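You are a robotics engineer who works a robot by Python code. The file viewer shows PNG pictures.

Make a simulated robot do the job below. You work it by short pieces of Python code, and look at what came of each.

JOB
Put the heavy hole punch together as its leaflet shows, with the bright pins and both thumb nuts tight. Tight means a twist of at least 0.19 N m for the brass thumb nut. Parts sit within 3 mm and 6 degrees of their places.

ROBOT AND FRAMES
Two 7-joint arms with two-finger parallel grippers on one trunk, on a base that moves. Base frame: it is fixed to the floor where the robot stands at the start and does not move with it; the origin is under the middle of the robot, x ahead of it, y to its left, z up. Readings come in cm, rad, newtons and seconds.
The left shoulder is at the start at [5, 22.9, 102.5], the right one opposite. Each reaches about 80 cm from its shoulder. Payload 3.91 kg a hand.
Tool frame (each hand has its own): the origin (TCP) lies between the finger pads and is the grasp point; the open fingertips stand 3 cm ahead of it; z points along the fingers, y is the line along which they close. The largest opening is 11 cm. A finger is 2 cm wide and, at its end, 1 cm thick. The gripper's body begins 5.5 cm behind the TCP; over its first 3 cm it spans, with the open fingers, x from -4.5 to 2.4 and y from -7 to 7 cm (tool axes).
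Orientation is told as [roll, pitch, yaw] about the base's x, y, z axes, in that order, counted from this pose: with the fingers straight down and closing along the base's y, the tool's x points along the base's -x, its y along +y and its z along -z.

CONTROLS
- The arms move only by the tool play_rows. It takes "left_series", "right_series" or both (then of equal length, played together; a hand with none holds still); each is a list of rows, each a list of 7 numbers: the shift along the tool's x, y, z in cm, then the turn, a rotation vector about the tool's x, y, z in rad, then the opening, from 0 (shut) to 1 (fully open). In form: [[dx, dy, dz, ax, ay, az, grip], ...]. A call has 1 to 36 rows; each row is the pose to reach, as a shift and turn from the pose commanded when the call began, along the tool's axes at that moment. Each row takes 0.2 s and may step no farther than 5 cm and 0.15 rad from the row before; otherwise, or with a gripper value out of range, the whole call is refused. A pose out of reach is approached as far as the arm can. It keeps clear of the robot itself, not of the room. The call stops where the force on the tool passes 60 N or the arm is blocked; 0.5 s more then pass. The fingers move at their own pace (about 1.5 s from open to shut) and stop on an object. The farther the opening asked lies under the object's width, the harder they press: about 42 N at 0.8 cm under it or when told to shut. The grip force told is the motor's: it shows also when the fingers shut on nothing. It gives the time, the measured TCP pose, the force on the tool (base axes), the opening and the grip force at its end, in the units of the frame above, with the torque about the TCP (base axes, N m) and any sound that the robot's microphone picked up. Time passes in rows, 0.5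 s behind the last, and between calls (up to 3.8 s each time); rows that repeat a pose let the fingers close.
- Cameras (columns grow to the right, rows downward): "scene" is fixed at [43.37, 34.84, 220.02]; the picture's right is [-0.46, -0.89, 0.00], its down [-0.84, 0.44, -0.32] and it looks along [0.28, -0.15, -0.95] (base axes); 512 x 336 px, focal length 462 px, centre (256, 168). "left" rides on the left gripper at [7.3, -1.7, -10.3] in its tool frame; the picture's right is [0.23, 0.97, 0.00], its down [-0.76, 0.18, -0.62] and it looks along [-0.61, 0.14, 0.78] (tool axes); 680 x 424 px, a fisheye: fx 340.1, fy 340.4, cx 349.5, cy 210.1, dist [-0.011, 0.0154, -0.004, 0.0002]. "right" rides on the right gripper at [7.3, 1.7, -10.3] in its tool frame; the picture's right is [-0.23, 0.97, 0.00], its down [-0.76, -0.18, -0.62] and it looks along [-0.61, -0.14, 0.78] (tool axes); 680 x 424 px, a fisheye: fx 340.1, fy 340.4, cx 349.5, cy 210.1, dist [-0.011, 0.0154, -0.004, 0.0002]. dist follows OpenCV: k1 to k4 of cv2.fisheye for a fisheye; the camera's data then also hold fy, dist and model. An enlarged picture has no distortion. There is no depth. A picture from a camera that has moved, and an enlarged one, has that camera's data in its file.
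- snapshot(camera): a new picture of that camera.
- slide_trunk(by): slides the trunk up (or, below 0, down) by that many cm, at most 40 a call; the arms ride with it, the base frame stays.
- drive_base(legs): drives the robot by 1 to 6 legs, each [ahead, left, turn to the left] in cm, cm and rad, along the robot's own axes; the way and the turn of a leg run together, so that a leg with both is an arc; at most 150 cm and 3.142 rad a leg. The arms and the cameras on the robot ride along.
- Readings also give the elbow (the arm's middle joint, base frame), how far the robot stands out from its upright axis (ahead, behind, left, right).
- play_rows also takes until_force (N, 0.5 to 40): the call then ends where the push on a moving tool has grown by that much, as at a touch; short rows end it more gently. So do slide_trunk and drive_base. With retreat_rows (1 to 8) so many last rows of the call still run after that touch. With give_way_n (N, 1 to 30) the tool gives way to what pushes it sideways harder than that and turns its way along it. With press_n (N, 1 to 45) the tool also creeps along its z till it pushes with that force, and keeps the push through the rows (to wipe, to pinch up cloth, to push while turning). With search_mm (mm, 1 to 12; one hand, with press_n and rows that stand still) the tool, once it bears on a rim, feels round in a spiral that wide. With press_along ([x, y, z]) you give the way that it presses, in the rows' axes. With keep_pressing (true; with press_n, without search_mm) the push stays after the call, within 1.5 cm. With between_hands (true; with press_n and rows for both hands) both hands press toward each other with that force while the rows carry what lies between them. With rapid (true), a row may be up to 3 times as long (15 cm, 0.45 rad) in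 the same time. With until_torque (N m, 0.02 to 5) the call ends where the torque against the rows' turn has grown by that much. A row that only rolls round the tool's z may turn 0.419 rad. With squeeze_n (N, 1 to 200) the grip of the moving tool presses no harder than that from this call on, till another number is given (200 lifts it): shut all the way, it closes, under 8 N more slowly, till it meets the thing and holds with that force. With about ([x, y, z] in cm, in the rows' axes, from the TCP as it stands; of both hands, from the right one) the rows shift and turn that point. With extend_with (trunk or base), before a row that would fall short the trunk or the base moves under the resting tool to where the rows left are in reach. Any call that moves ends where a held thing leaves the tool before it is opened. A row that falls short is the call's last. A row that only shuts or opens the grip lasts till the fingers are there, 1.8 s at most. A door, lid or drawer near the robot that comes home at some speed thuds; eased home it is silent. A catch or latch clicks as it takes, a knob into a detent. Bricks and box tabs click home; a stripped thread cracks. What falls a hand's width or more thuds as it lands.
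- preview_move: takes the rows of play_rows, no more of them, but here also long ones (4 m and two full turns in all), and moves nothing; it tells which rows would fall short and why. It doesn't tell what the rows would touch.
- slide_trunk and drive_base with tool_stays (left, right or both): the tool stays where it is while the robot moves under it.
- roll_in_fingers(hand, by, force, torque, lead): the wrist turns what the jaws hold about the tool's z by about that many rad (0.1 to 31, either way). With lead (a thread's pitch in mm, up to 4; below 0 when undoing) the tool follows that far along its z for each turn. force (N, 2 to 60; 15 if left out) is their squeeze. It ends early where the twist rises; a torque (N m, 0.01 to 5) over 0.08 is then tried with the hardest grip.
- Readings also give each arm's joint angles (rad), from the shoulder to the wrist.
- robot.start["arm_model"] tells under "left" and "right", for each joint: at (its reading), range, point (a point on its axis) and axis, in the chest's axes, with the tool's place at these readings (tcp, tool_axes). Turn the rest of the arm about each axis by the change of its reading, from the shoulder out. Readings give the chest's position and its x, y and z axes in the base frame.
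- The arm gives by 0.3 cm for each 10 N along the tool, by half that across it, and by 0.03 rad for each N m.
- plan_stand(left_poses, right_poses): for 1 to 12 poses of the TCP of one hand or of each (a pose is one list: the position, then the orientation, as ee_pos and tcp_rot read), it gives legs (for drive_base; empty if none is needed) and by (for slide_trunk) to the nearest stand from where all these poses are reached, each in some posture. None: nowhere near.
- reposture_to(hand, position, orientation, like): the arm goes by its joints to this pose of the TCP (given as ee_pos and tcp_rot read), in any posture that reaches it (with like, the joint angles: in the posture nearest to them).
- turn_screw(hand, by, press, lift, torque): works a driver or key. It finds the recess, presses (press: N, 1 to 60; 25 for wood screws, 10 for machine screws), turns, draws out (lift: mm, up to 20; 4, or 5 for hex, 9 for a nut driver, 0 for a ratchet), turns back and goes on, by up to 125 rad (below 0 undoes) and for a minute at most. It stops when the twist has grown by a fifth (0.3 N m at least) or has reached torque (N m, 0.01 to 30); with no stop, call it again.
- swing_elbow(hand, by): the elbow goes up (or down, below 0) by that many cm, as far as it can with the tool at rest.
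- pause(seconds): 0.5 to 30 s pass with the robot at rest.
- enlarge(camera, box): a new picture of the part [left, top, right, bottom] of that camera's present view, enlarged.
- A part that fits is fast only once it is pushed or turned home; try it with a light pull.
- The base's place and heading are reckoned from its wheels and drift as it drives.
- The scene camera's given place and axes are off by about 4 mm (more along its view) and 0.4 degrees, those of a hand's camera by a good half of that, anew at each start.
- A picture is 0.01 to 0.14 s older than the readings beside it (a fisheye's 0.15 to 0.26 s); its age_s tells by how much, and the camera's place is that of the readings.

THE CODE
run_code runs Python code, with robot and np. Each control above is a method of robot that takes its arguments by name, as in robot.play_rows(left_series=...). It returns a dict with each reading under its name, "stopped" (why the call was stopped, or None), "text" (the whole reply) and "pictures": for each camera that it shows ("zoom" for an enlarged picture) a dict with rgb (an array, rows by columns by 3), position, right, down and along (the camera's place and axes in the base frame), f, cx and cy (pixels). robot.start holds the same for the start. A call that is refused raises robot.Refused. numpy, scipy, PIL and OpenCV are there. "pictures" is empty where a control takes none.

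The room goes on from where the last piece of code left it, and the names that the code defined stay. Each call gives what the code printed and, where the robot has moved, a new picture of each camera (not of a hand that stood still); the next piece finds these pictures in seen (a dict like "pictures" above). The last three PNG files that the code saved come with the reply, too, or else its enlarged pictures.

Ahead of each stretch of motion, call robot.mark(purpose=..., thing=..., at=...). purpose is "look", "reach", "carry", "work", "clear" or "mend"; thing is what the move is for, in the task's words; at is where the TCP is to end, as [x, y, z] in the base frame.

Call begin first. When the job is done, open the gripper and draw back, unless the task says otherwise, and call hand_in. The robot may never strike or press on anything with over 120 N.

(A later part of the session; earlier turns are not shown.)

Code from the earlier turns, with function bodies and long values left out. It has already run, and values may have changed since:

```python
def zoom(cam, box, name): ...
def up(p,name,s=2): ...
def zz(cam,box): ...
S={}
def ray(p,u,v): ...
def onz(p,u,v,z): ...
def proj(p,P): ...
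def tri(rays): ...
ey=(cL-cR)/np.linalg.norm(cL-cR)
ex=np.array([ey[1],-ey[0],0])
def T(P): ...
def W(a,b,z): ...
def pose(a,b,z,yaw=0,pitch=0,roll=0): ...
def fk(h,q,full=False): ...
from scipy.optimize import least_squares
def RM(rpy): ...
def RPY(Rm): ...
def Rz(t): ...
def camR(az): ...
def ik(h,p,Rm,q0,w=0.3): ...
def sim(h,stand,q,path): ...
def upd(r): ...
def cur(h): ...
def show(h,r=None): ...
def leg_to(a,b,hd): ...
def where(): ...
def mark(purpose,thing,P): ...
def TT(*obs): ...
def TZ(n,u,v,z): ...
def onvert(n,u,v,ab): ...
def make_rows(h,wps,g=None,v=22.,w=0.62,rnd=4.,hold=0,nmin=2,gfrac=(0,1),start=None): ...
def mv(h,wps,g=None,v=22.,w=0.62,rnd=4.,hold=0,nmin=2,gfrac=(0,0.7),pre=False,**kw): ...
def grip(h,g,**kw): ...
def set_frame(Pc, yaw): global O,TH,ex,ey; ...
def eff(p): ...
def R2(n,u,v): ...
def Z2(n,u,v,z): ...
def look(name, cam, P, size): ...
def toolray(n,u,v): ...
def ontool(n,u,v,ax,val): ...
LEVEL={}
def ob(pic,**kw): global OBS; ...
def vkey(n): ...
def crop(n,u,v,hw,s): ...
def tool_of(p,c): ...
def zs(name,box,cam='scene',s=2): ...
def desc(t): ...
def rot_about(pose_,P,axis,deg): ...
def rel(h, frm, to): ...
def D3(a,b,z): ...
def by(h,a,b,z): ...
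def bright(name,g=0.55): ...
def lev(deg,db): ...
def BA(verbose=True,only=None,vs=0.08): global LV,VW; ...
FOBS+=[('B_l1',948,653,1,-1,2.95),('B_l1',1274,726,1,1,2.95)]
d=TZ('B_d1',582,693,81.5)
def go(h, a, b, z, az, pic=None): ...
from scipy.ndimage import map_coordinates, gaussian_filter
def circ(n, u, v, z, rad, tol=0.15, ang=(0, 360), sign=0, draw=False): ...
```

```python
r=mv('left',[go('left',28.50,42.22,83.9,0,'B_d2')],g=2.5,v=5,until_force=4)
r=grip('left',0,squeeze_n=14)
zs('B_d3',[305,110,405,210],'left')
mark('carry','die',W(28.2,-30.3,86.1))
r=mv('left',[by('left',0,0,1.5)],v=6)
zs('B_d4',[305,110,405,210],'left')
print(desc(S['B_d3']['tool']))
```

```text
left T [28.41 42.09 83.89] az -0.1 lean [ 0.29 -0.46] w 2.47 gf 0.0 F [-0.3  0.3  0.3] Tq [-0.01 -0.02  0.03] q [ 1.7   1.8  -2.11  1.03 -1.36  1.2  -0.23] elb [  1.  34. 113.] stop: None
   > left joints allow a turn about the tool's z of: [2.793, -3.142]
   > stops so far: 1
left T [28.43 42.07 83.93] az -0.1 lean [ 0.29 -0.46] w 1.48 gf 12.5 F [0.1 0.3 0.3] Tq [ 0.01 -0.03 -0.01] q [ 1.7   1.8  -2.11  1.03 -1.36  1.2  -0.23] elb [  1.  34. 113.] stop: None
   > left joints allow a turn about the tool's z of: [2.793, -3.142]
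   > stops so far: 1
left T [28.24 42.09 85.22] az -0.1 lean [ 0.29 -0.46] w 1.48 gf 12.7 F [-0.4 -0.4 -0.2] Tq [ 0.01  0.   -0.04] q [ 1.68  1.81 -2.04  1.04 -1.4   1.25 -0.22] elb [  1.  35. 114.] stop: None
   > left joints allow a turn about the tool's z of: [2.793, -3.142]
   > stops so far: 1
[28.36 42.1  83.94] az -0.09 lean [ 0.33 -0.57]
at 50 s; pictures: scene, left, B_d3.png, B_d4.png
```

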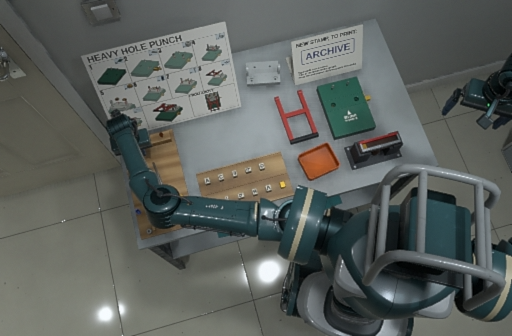

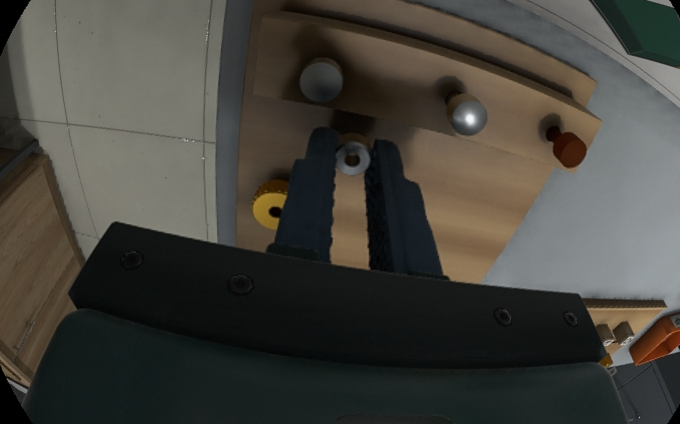

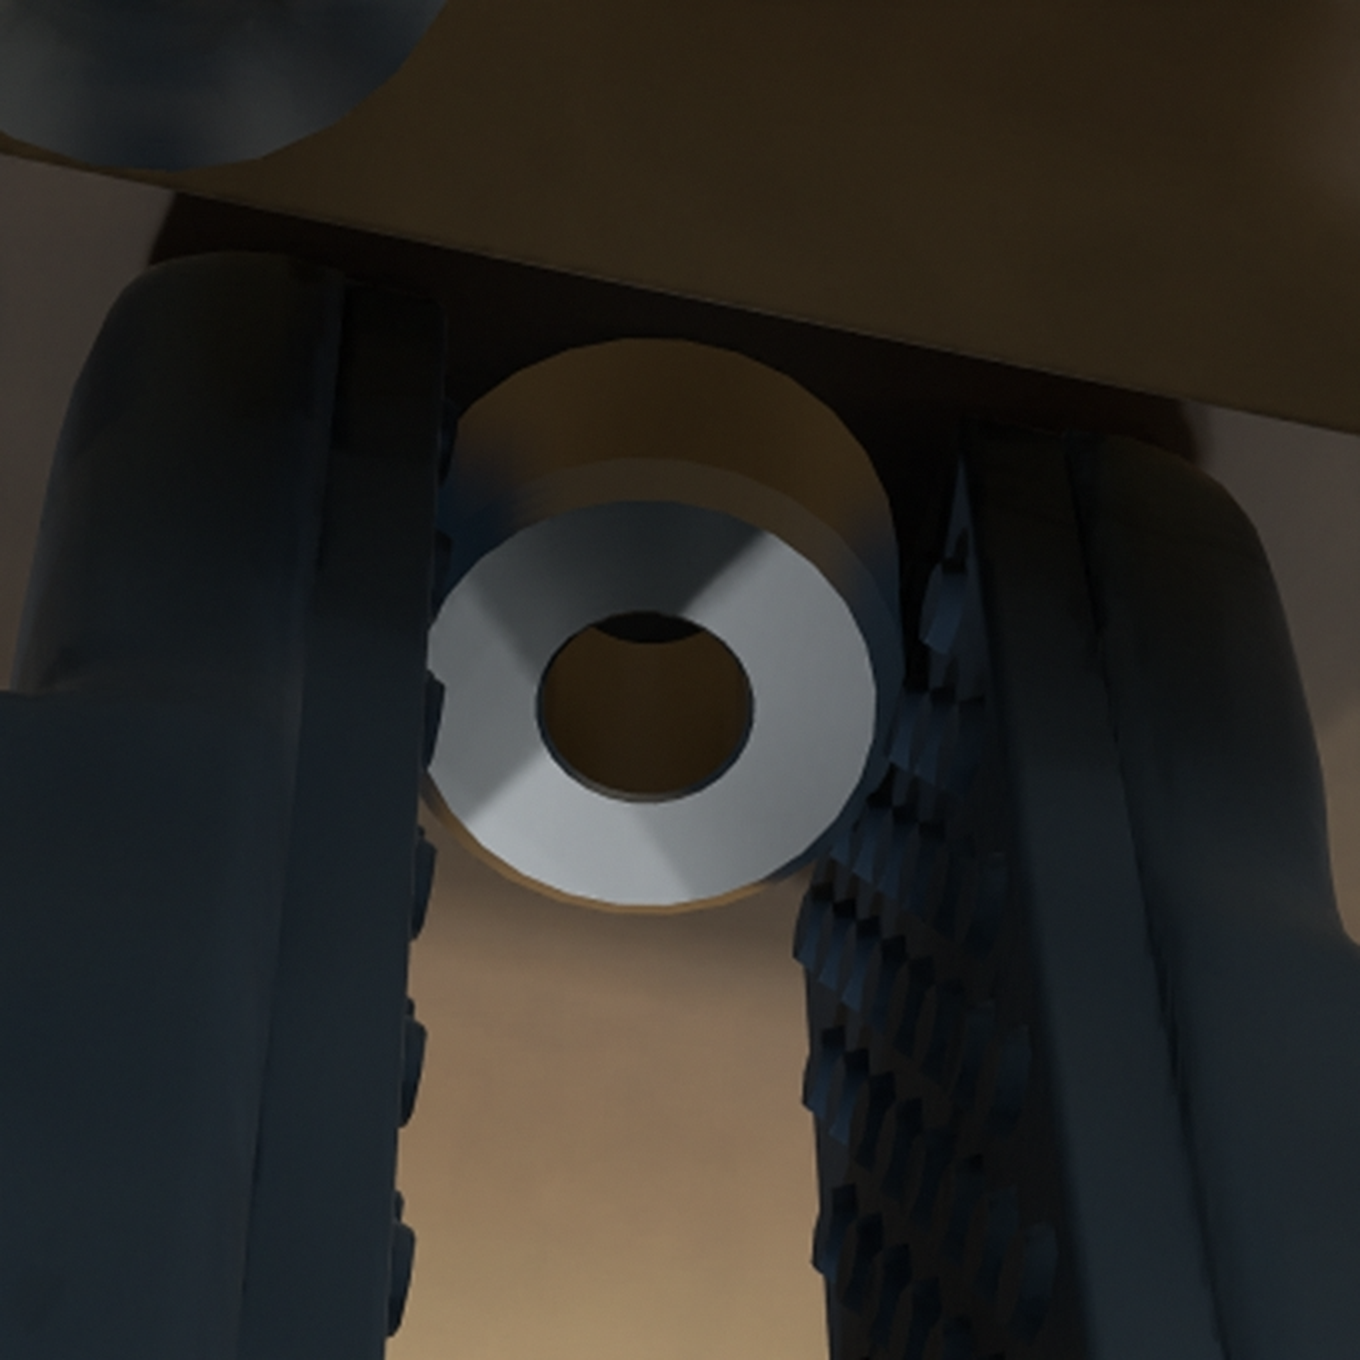

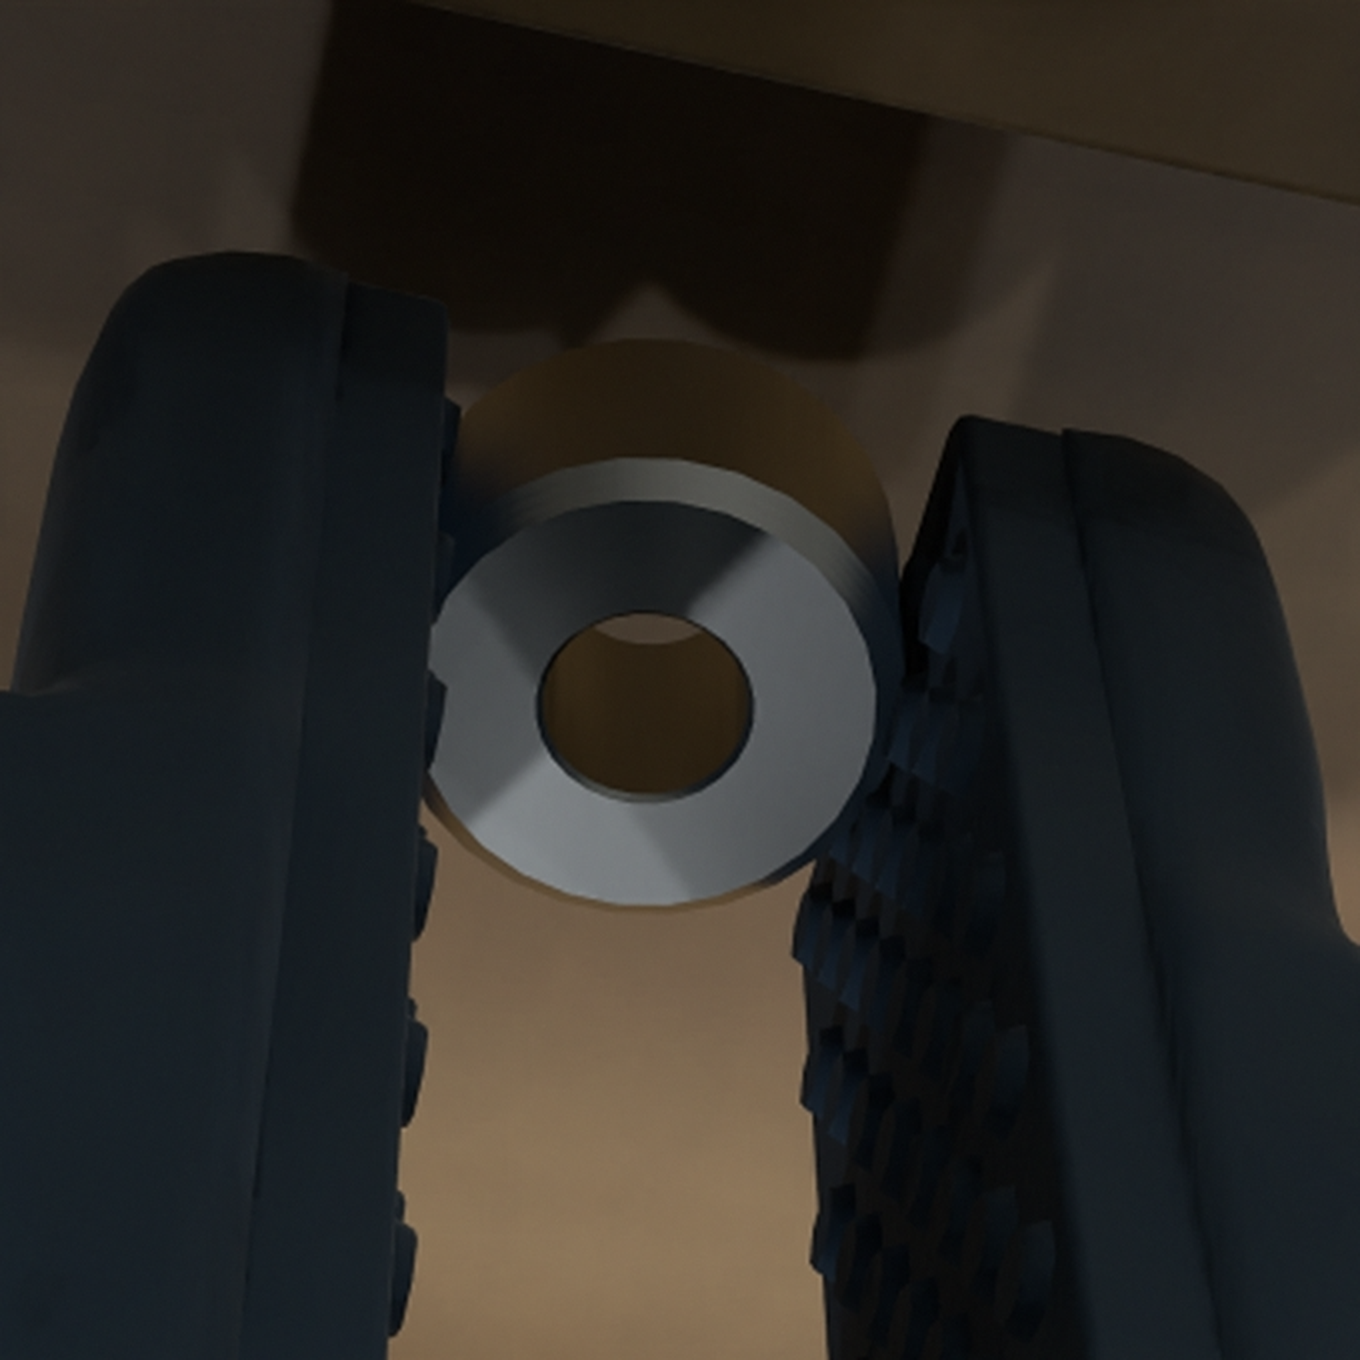

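```python
def circR(n,u,v,z,rad,**kw):
    # circle of known radius: returns its centre with the depth from its size
    c,rr,e,px=circ(n,u,v,z,kw.pop('r0',rad),**kw); o=eff(S[n])['position']; P=o+(W(*c)-o)*rad/rr; return P,e
def intool(n,P): t=S[n]['tool']; return t[1].T@(P-t[0])
P,e=circR('B_d4',646,706,83,0.72,ang=(110,430),tol=0.06); dieT=intool('B_d4',P); print(dieT,e)
p=T(cur('left')[0])
wps=[(W(p[0]-0.5,p[1],94),None),(W(27,5,97),camR(-10)),(W(28,-29,95),camR(-10)),(W(28.1,-30.3,90),camR(-10))]
mv('left',wps,pre=True)
r=mv('left',wps,v=23,rnd=4)
zs('B_d5',[295,75,415,195],'left')
zs('B_d5w',[260,0,520,200],'left')
```

```text
[0.085 0.026 2.295] 0.0048
22 every row is in reach
left T [ 28.5  -30.15  90.03] az -9.7 lean [-0.08  0.19] w 1.48 gf 12.3 F [-0.5  0.7 -0.3] Tq [-0.01 -0.    0.01] q [ 1.5   0.39 -1.65  1.12 -1.58  1.45  1.14] elb [ 19.  -2. 113.] stop: None
   > left joints allow a turn about the tool's z of: [4.014, -1.745]
   > stops so far: 1
at 54 s; pictures: scene, left, B_d5.png, B_d5w.png
```

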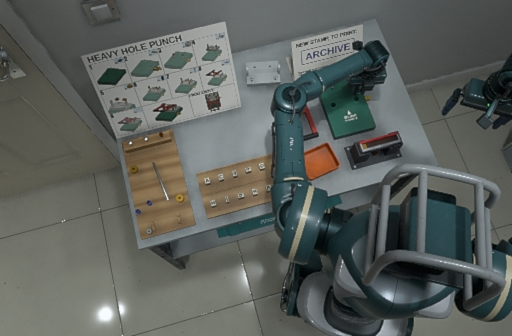

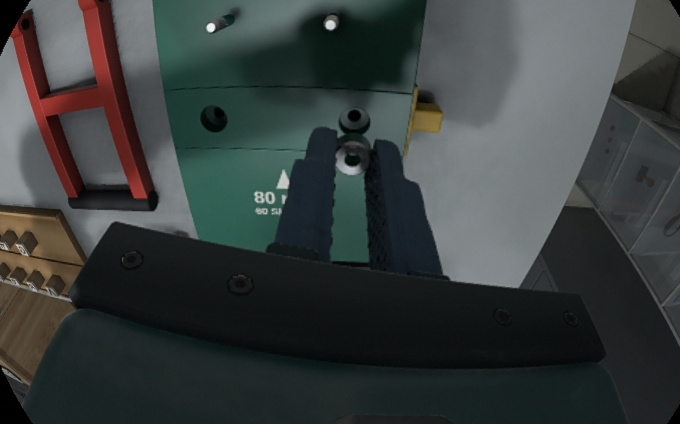

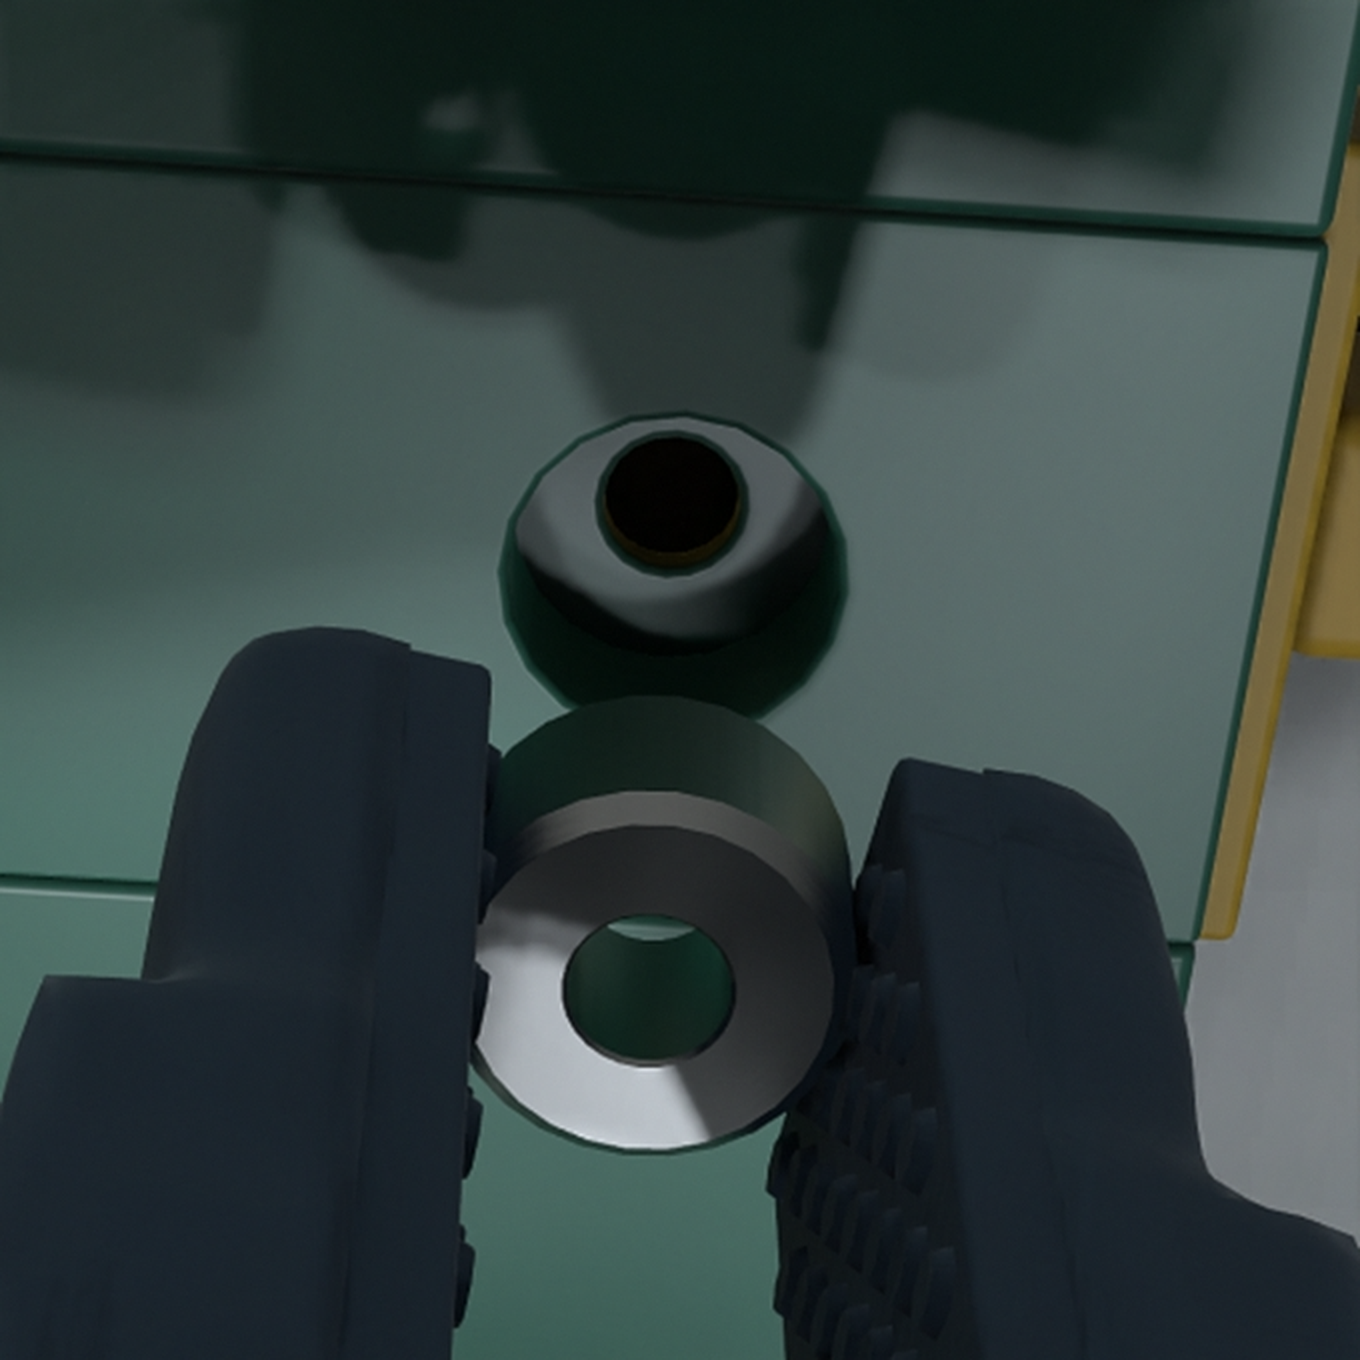

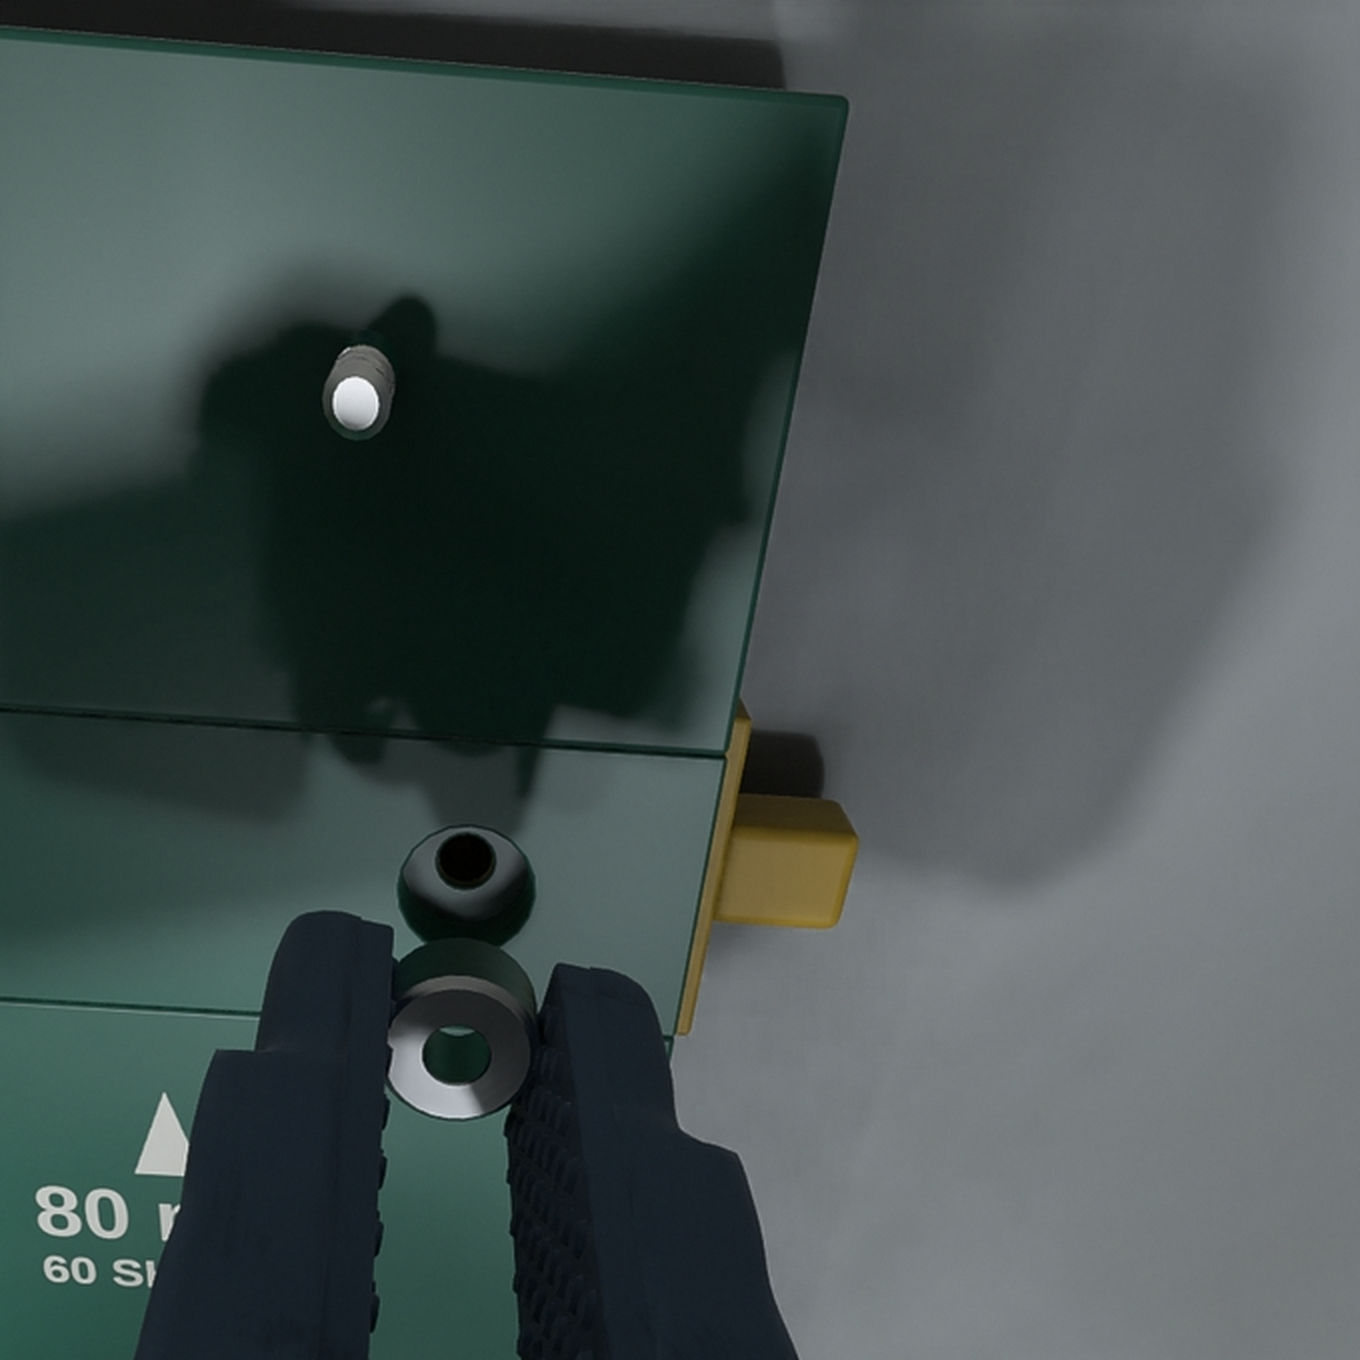

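```python
zs('B_d5l',[165,0,295,160],'left')
print(desc(S['B_d5']['tool']))
print(circ('B_d5',673,577,83,0.88,ang=(-140,140),tol=0.08))
```

```text
[ 28.62 -30.16  90.14] az -9.79 lean [-0.05  0.22]
(array([ 28.226, -30.345,  83.   ]), 0.8684, 0.0085, (673.2, 585.9))
at 54 s; pictures: B_d5l.png
```

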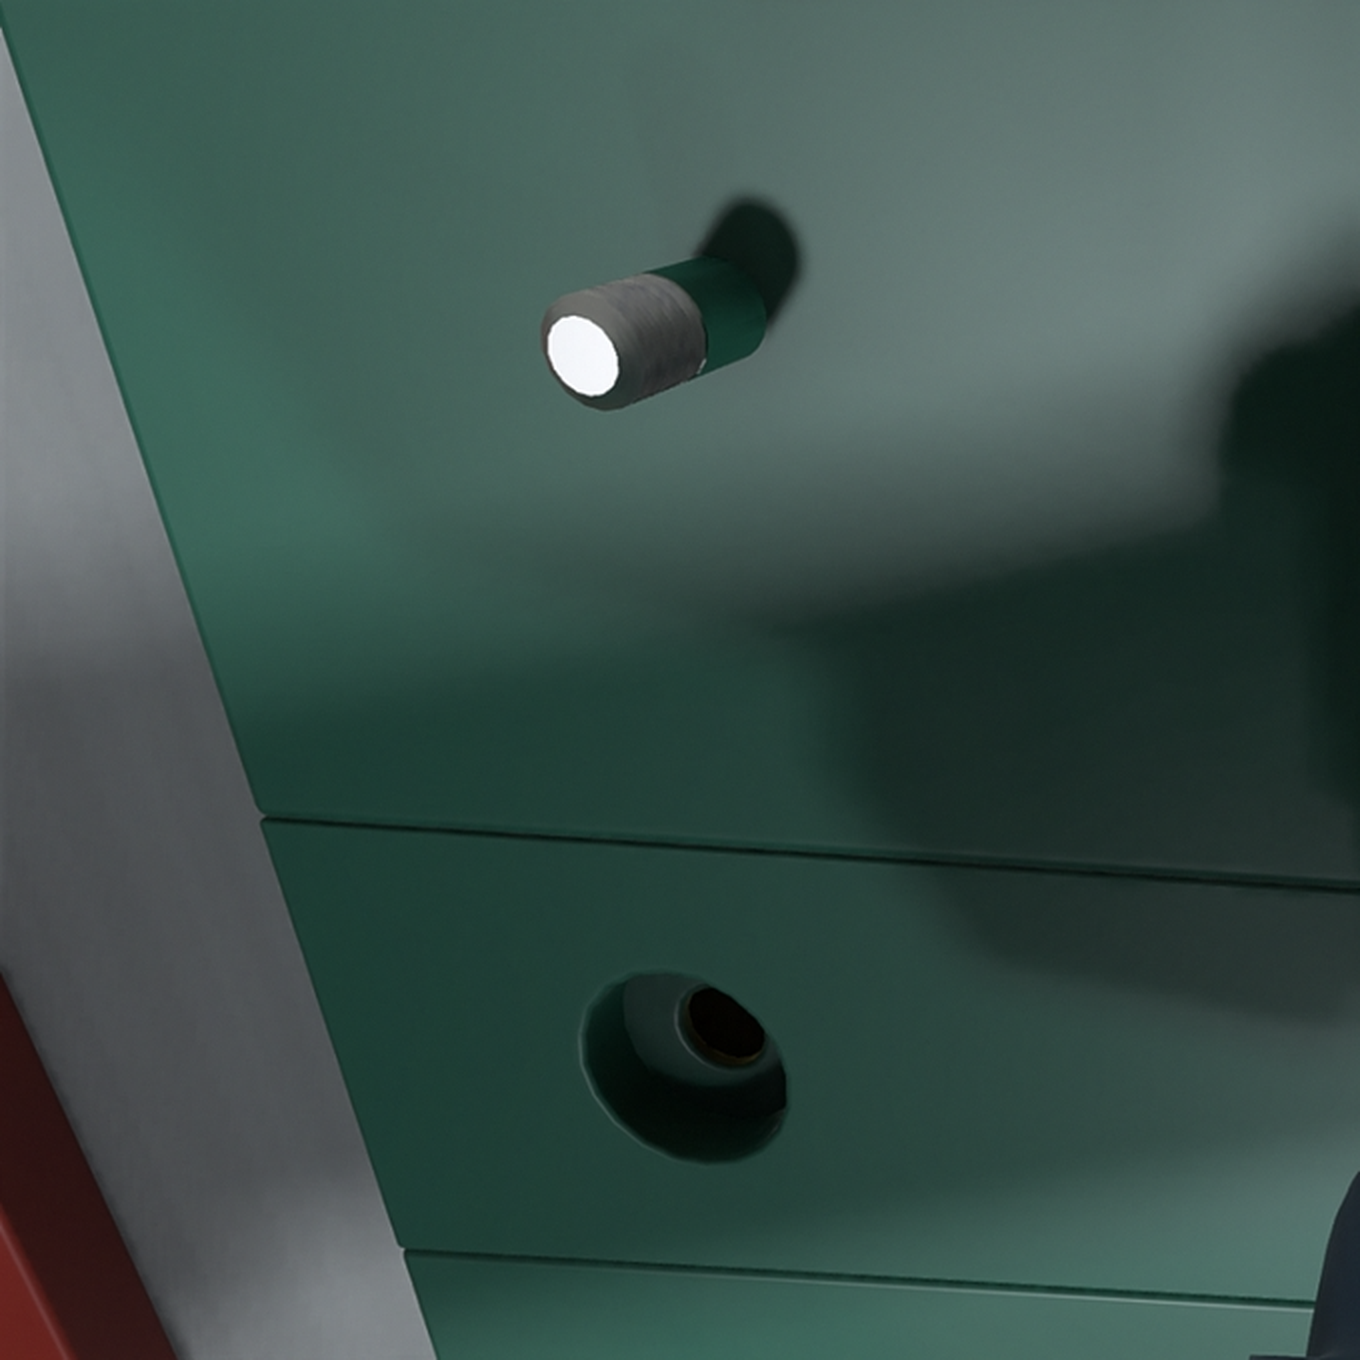

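```python
cl=circ('B_d5l',685,1067,83,0.87,tol=0.08); cr=circ('B_d5',673,585,83,0.87,ang=(-140,140),tol=0.08); print(cl,cr,np.linalg.norm(cl[0]-cr[0]))
ob('B_d5',holeR=cr[3],seamBR=(1323,236),seamFR=(1193,942)); ob('B_d5w',studR=(356,403),tip=(164,1091),BR=(849,97))
ob('B_d5l',holeL=cl[3],studL=(583,356),seamBL=(265,816),seamFL=(405,1249))
LEVEL['baseTop']+=['B.seamBR','B.BR']; LEVEL['stud']=['A.studR','A.studL','B.studR','B.studL']
FOBS+=[('B_d5',492,667,1,-1,1.48),('B_d5',900,757,1,1,1.48)]
BA(only=['B.hole','B.stud','B.seam'])
cl=circ('B_d5l',685,1067,83,0.87,tol=0.08); cr=circ('B_d5',673,585,83,0.87,ang=(-140,140),tol=0.08)
o=eff(S['B_d5'])['position']; k=8/np.linalg.norm(cl[0]-cr[0]); H=o+(W(*cr[0])-o)*k; RREC=cr[1]*k; print('hole',T(H),RREC)
P,e=circR('B_d5',649,990,87.85,0.72,ang=(110,430),tol=0.06); print('die top',T(P),intool('B_d5',P))
dl=T(H)-T(P); print(dl)
r=mv('left',[by('left',dl[0],dl[1],dl[2]+1.0+0.45)],v=6)
zs('B_d6',[305,100,405,200],'left')
```

```text
(array([ 28.277, -22.352,  83.   ]), 0.852, 0.0067, (685.9, 1071.1)) (array([ 28.226, -30.345,  83.   ]), 0.8685, 0.0087, (673.2, 585.9)) 7.993397870143851
cal L [-0.325  0.023  0.507] [ 0.138 -0.166  0.052] R [ 0.242 -0.082  0.064] [-0.06  -0.246 -0.022] fing [-0.002  0.014  0.01 ] rms 0.5 fing res 2.0 view max 0.205 0.0007
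levels {'baseTop': 82.86, 'table': 80.13, 'headLow': 81.2, 'headHigh': 82.58, 'lev': 81.39, 'stud': 85.18}
bad []
B.holeR [ 28.17 -30.33  82.86]; B.holeL [ 28.22 -22.33  82.87]; B.seamFL [ 26.33 -19.36  82.86]; B.seamBL [ 30.18 -19.39  82.86]; B.seamFR [ 26.3  -33.29  82.86]; B.studR [ 33.79 -28.96  85.19]; B.studL [ 33.81 -23.66  85.19]; B.seamBR [ 30.15 -33.28  82.99]; 
hole [ 28.213 -30.344  82.953] 0.8691024818260442
die top [ 28.707 -30.19   87.821] [0.091 0.02  2.323]
[-0.493 -0.154 -4.868]
left T [ 28.03 -30.35  86.52] az -9.7 lean [-0.08  0.19] w 1.48 gf 12.2 F [-0.6 -0.5  0.5] Tq [ 0.01  0.   -0.02] q [ 1.44  0.37 -1.67  1.1  -1.61  1.39  1.15] elb [ 19.  -2. 111.] stop: None
   > left joints allow a turn about the tool's z of: [4.014, -1.745]
   > stops so far: 1
at 56 s; pictures: scene, left, B_d6.png
```

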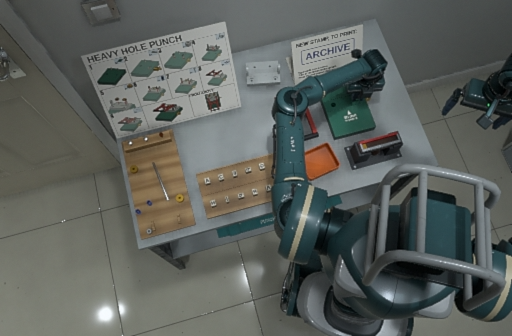

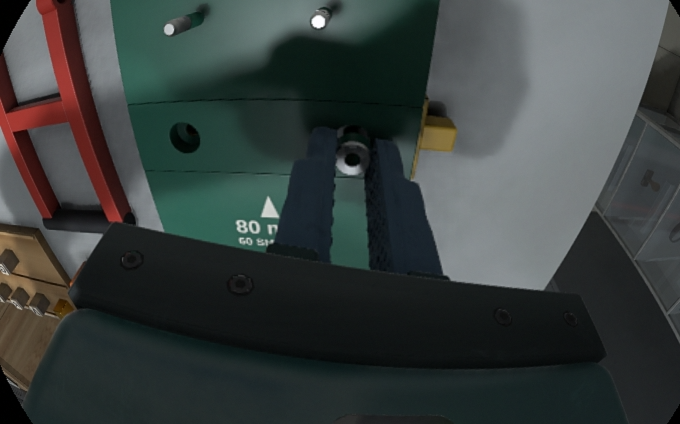

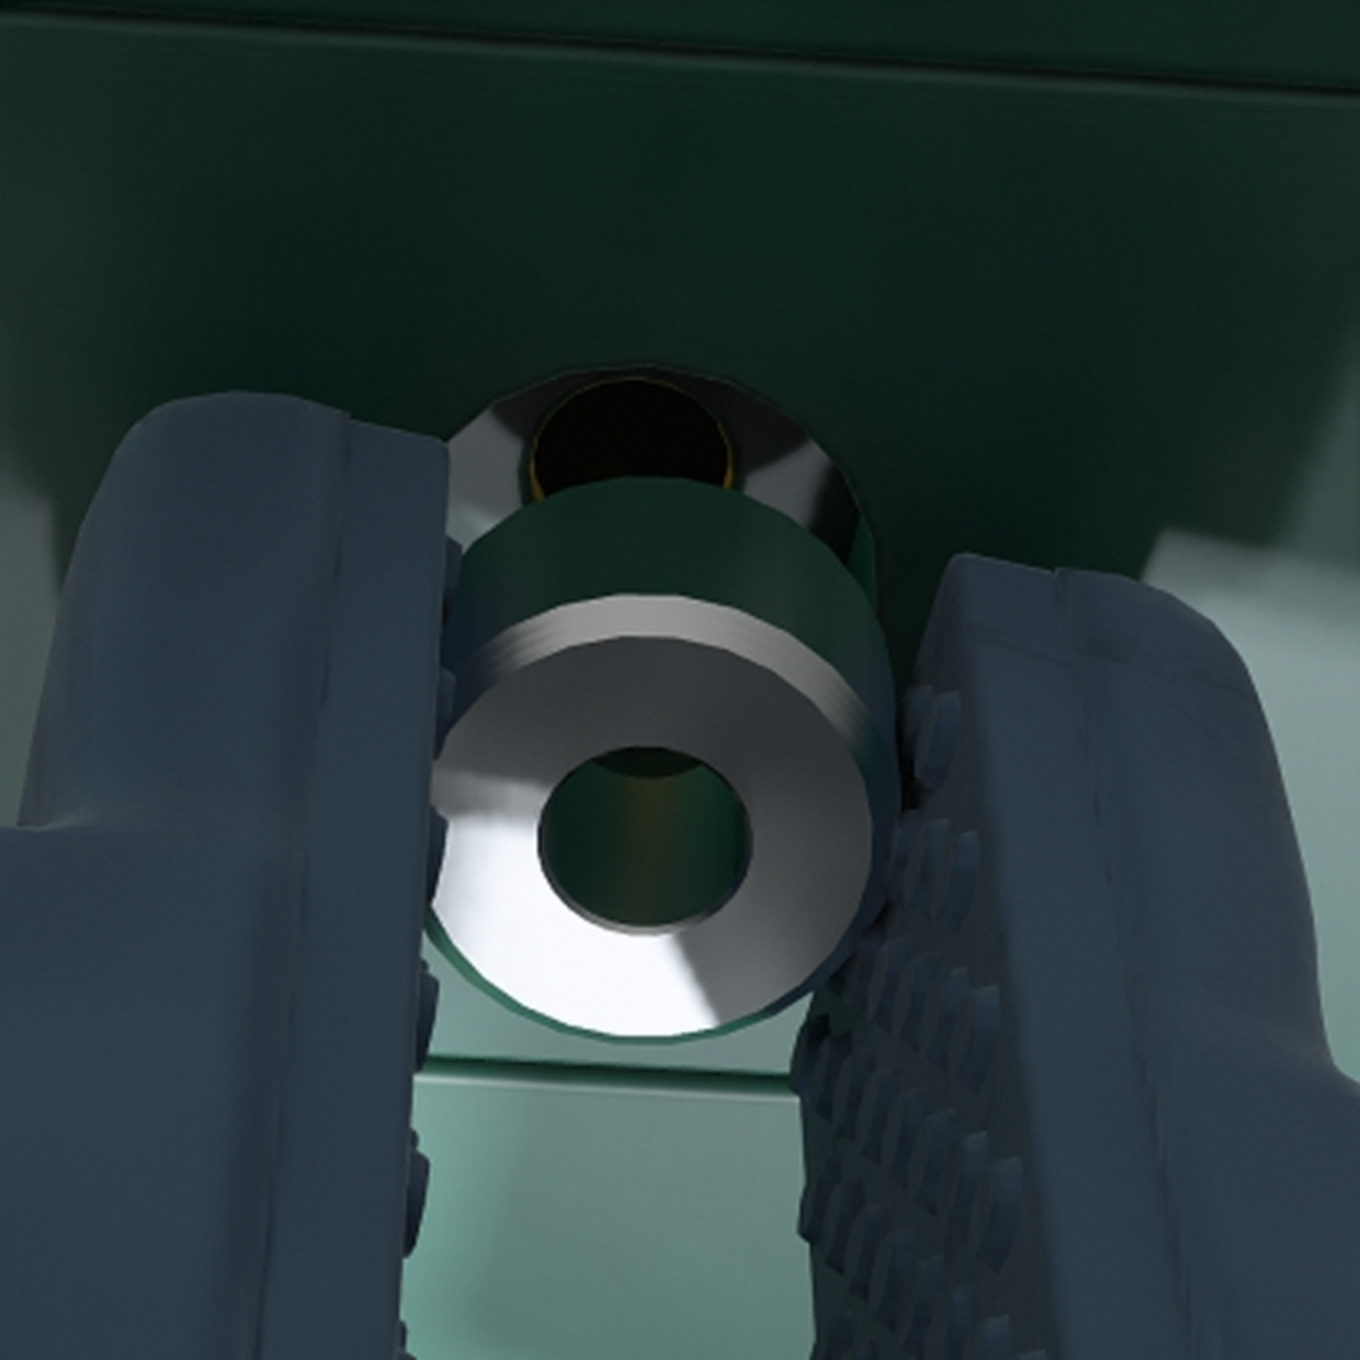

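```python
def zq(name,cam,P,size,save=False):
    p=robot.snapshot(camera=cam)['pictures'][cam]; p['tool']=tool_of(p,cam); p['cam']=cam; pe=eff(p)
    u,v=proj(pe,P); hw=0.5*size/np.linalg.norm(P-pe['position'])*p['f']
    box=[max(0,int(u-hw)),max(0,int(v-hw)),min(680,int(u+hw)+1),min(424,int(v+hw)+1)]
    q=zz(cam,box); q['tool']=tool_of(q,cam); q['cam']=cam; S[name]=q
    if save: up(q,name+'.png')
    return 2*proj(eff(q),P)
uv=zq('B_t','left',W(28.25,-22.35,82.95),3.5); cl=circ('B_t',*uv,82.95,0.86,tol=0.2)
cr=circ('B_d6',632,580,82.95,0.87,ang=(-85,45),tol=0.06); print(cl,cr,np.linalg.norm(cl[0]-cr[0]))
print('seams',TZ('B_d6',640,55,82.95),TZ('B_d6',620,1068,82.95))
P,e=circR('B_d6',645,841,84.3,0.72,ang=(110,430),tol=0.06); print('die',T(P),intool('B_d6',P),desc(S['B_d6']['tool']))
print(circ('B_d6',632,465,81.95,0.37,ang=(-100,100),tol=0.1))
```

```text
(array([ 28.171, -22.395,  82.95 ]), 0.8505, 0.0066, (761.7, 748.1)) (array([ 28.116, -30.255,  82.95 ]), 0.9383, 0.008, (601.4, 611.1)) 7.8601006041917465
seams [ 30.034 -30.265  82.95 ] [ 26.28 -30.43  82.95]
die [ 28.037 -30.406  84.335] [0.096 0.021 2.311] [ 27.95 -30.38  86.65] az -9.77 lean [-0.06  0.17]
(array([ 28.154, -30.352,  81.95 ]), 0.3444, 0.0025, (631.0, 470.8))
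at 56 s; pictures: 159_zoom.png
```

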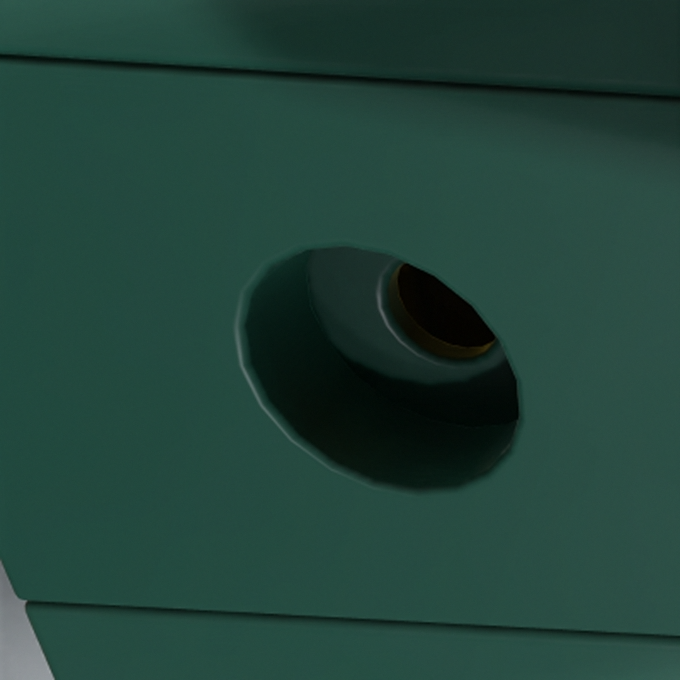

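```python
r=mv('left',[by('left',0.11,0.05,-0.15),by('left',0.11,0.05,-0.66)],v=1.0,rnd=0.05,until_force=3)
zs('B_d7',[305,100,405,200],'left')
```

```text
left T [ 28.25 -30.3   85.96] az -9.7 lean [-0.08  0.19] w 1.48 gf 12.3 F [-0.8  0.2  0.1] Tq [-0.01  0.05  0.  ] q [ 1.44  0.36 -1.67  1.09 -1.61  1.38  1.14] elb [ 18.  -2. 111.] stop: stopped in row 6 (left hand): the force on the tool changed by as much as was asked; the commanded pose now lies on the row's line, as far along as the tool got
   > left joints allow a turn about the tool's z of: [4.014, -1.745]
   > stops so far: 1
   > stopped in row 6 (left hand): the force on the tool changed by as much as was asked; the commanded pose now lies on the row's line, as far along as the tool got
at 58 s; pictures: scene, left, B_d7.png
```

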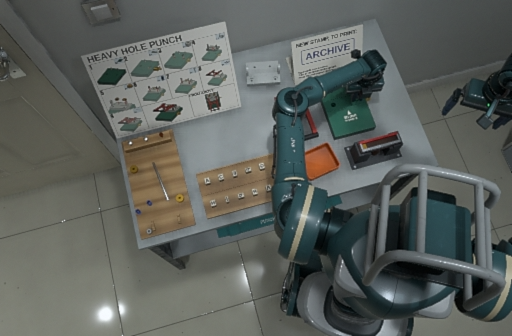

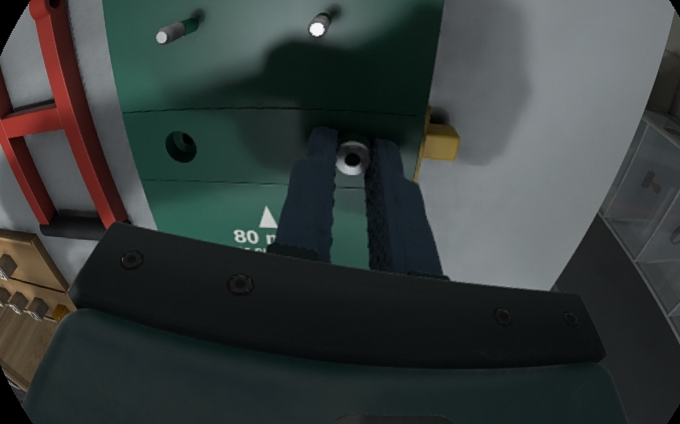

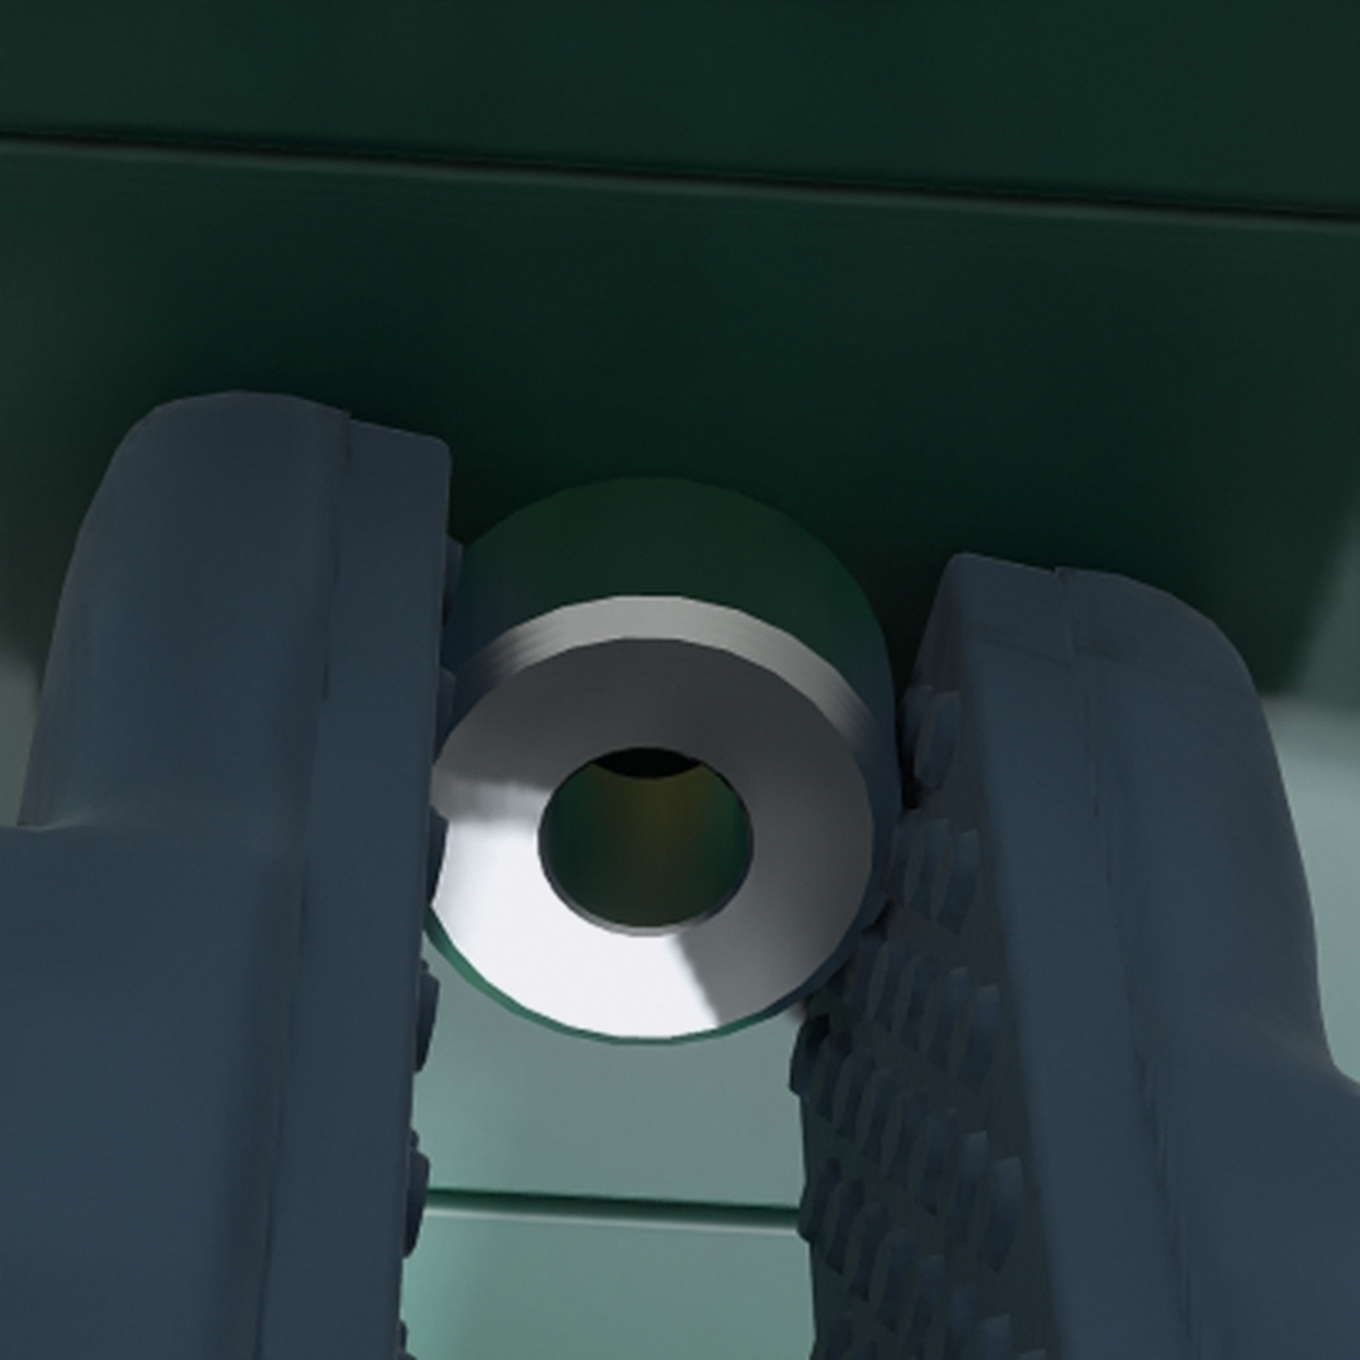

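```python
def seams(n,x1,y1,x2,y2):
    im=S[n]['rgb'].astype(float).sum(2); out=[]
    for x,y in((x1,y1),(x2,y2)):
        col=im[int(y/2)-8:int(y/2)+9,int(x/2)-2:int(x/2)+3].mean(1); k=np.argmax(np.abs(np.diff(col))); out.append((x,2*(int(y/2)-8+k+1)))
    return out
for n,a in (('B_d6',(640,55,620,1068)),('B_d7',(640,176,620,1207))):
    s1,s2=seams(n,*a); A1,A2=TZ(n,*s1,82.95),TZ(n,*s2,82.95); P,e=circR(n,645,841,T(S[n]['tool'][0])[2]-2.3,0.72,ang=(110,430),tol=0.06)
    print(n,s1,s2,A1,A2,A1[0]-A2[0],'die',T(P),desc(S[n]['tool']))
uv=zq('B_t','left',W(28.25,-22.35,82.95),3.5); print(circ('B_t',*uv,82.95,0.86,tol=0.2))
zq('B_t2','right',W(28.2,-30.3,83.3),7,True); bright('B_t2',0.7)
```

```text
B_d6 (640, np.int64(52)) (620, np.int64(1066)) [ 30.044 -30.264  82.95 ] [ 26.289 -30.43   82.95 ] 3.755103615847389 die [ 28.036 -30.406  84.335] [ 27.95 -30.38  86.65] az -9.77 lean [-0.06  0.17]
B_d7 (640, np.int64(180)) (620, np.int64(1198)) [ 30.006 -30.158  82.95 ] [ 26.228 -30.322  82.95 ] 3.777641117933779 die [ 28.194 -30.289  83.812] [ 28.11 -30.26  86.12] az -9.85 lean [-0.1   0.21]
(array([ 28.13 , -22.242,  82.95 ]), 0.8569, 0.0059, (725.9, 753.0))
at 58 s; pictures: B_t2.png
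```

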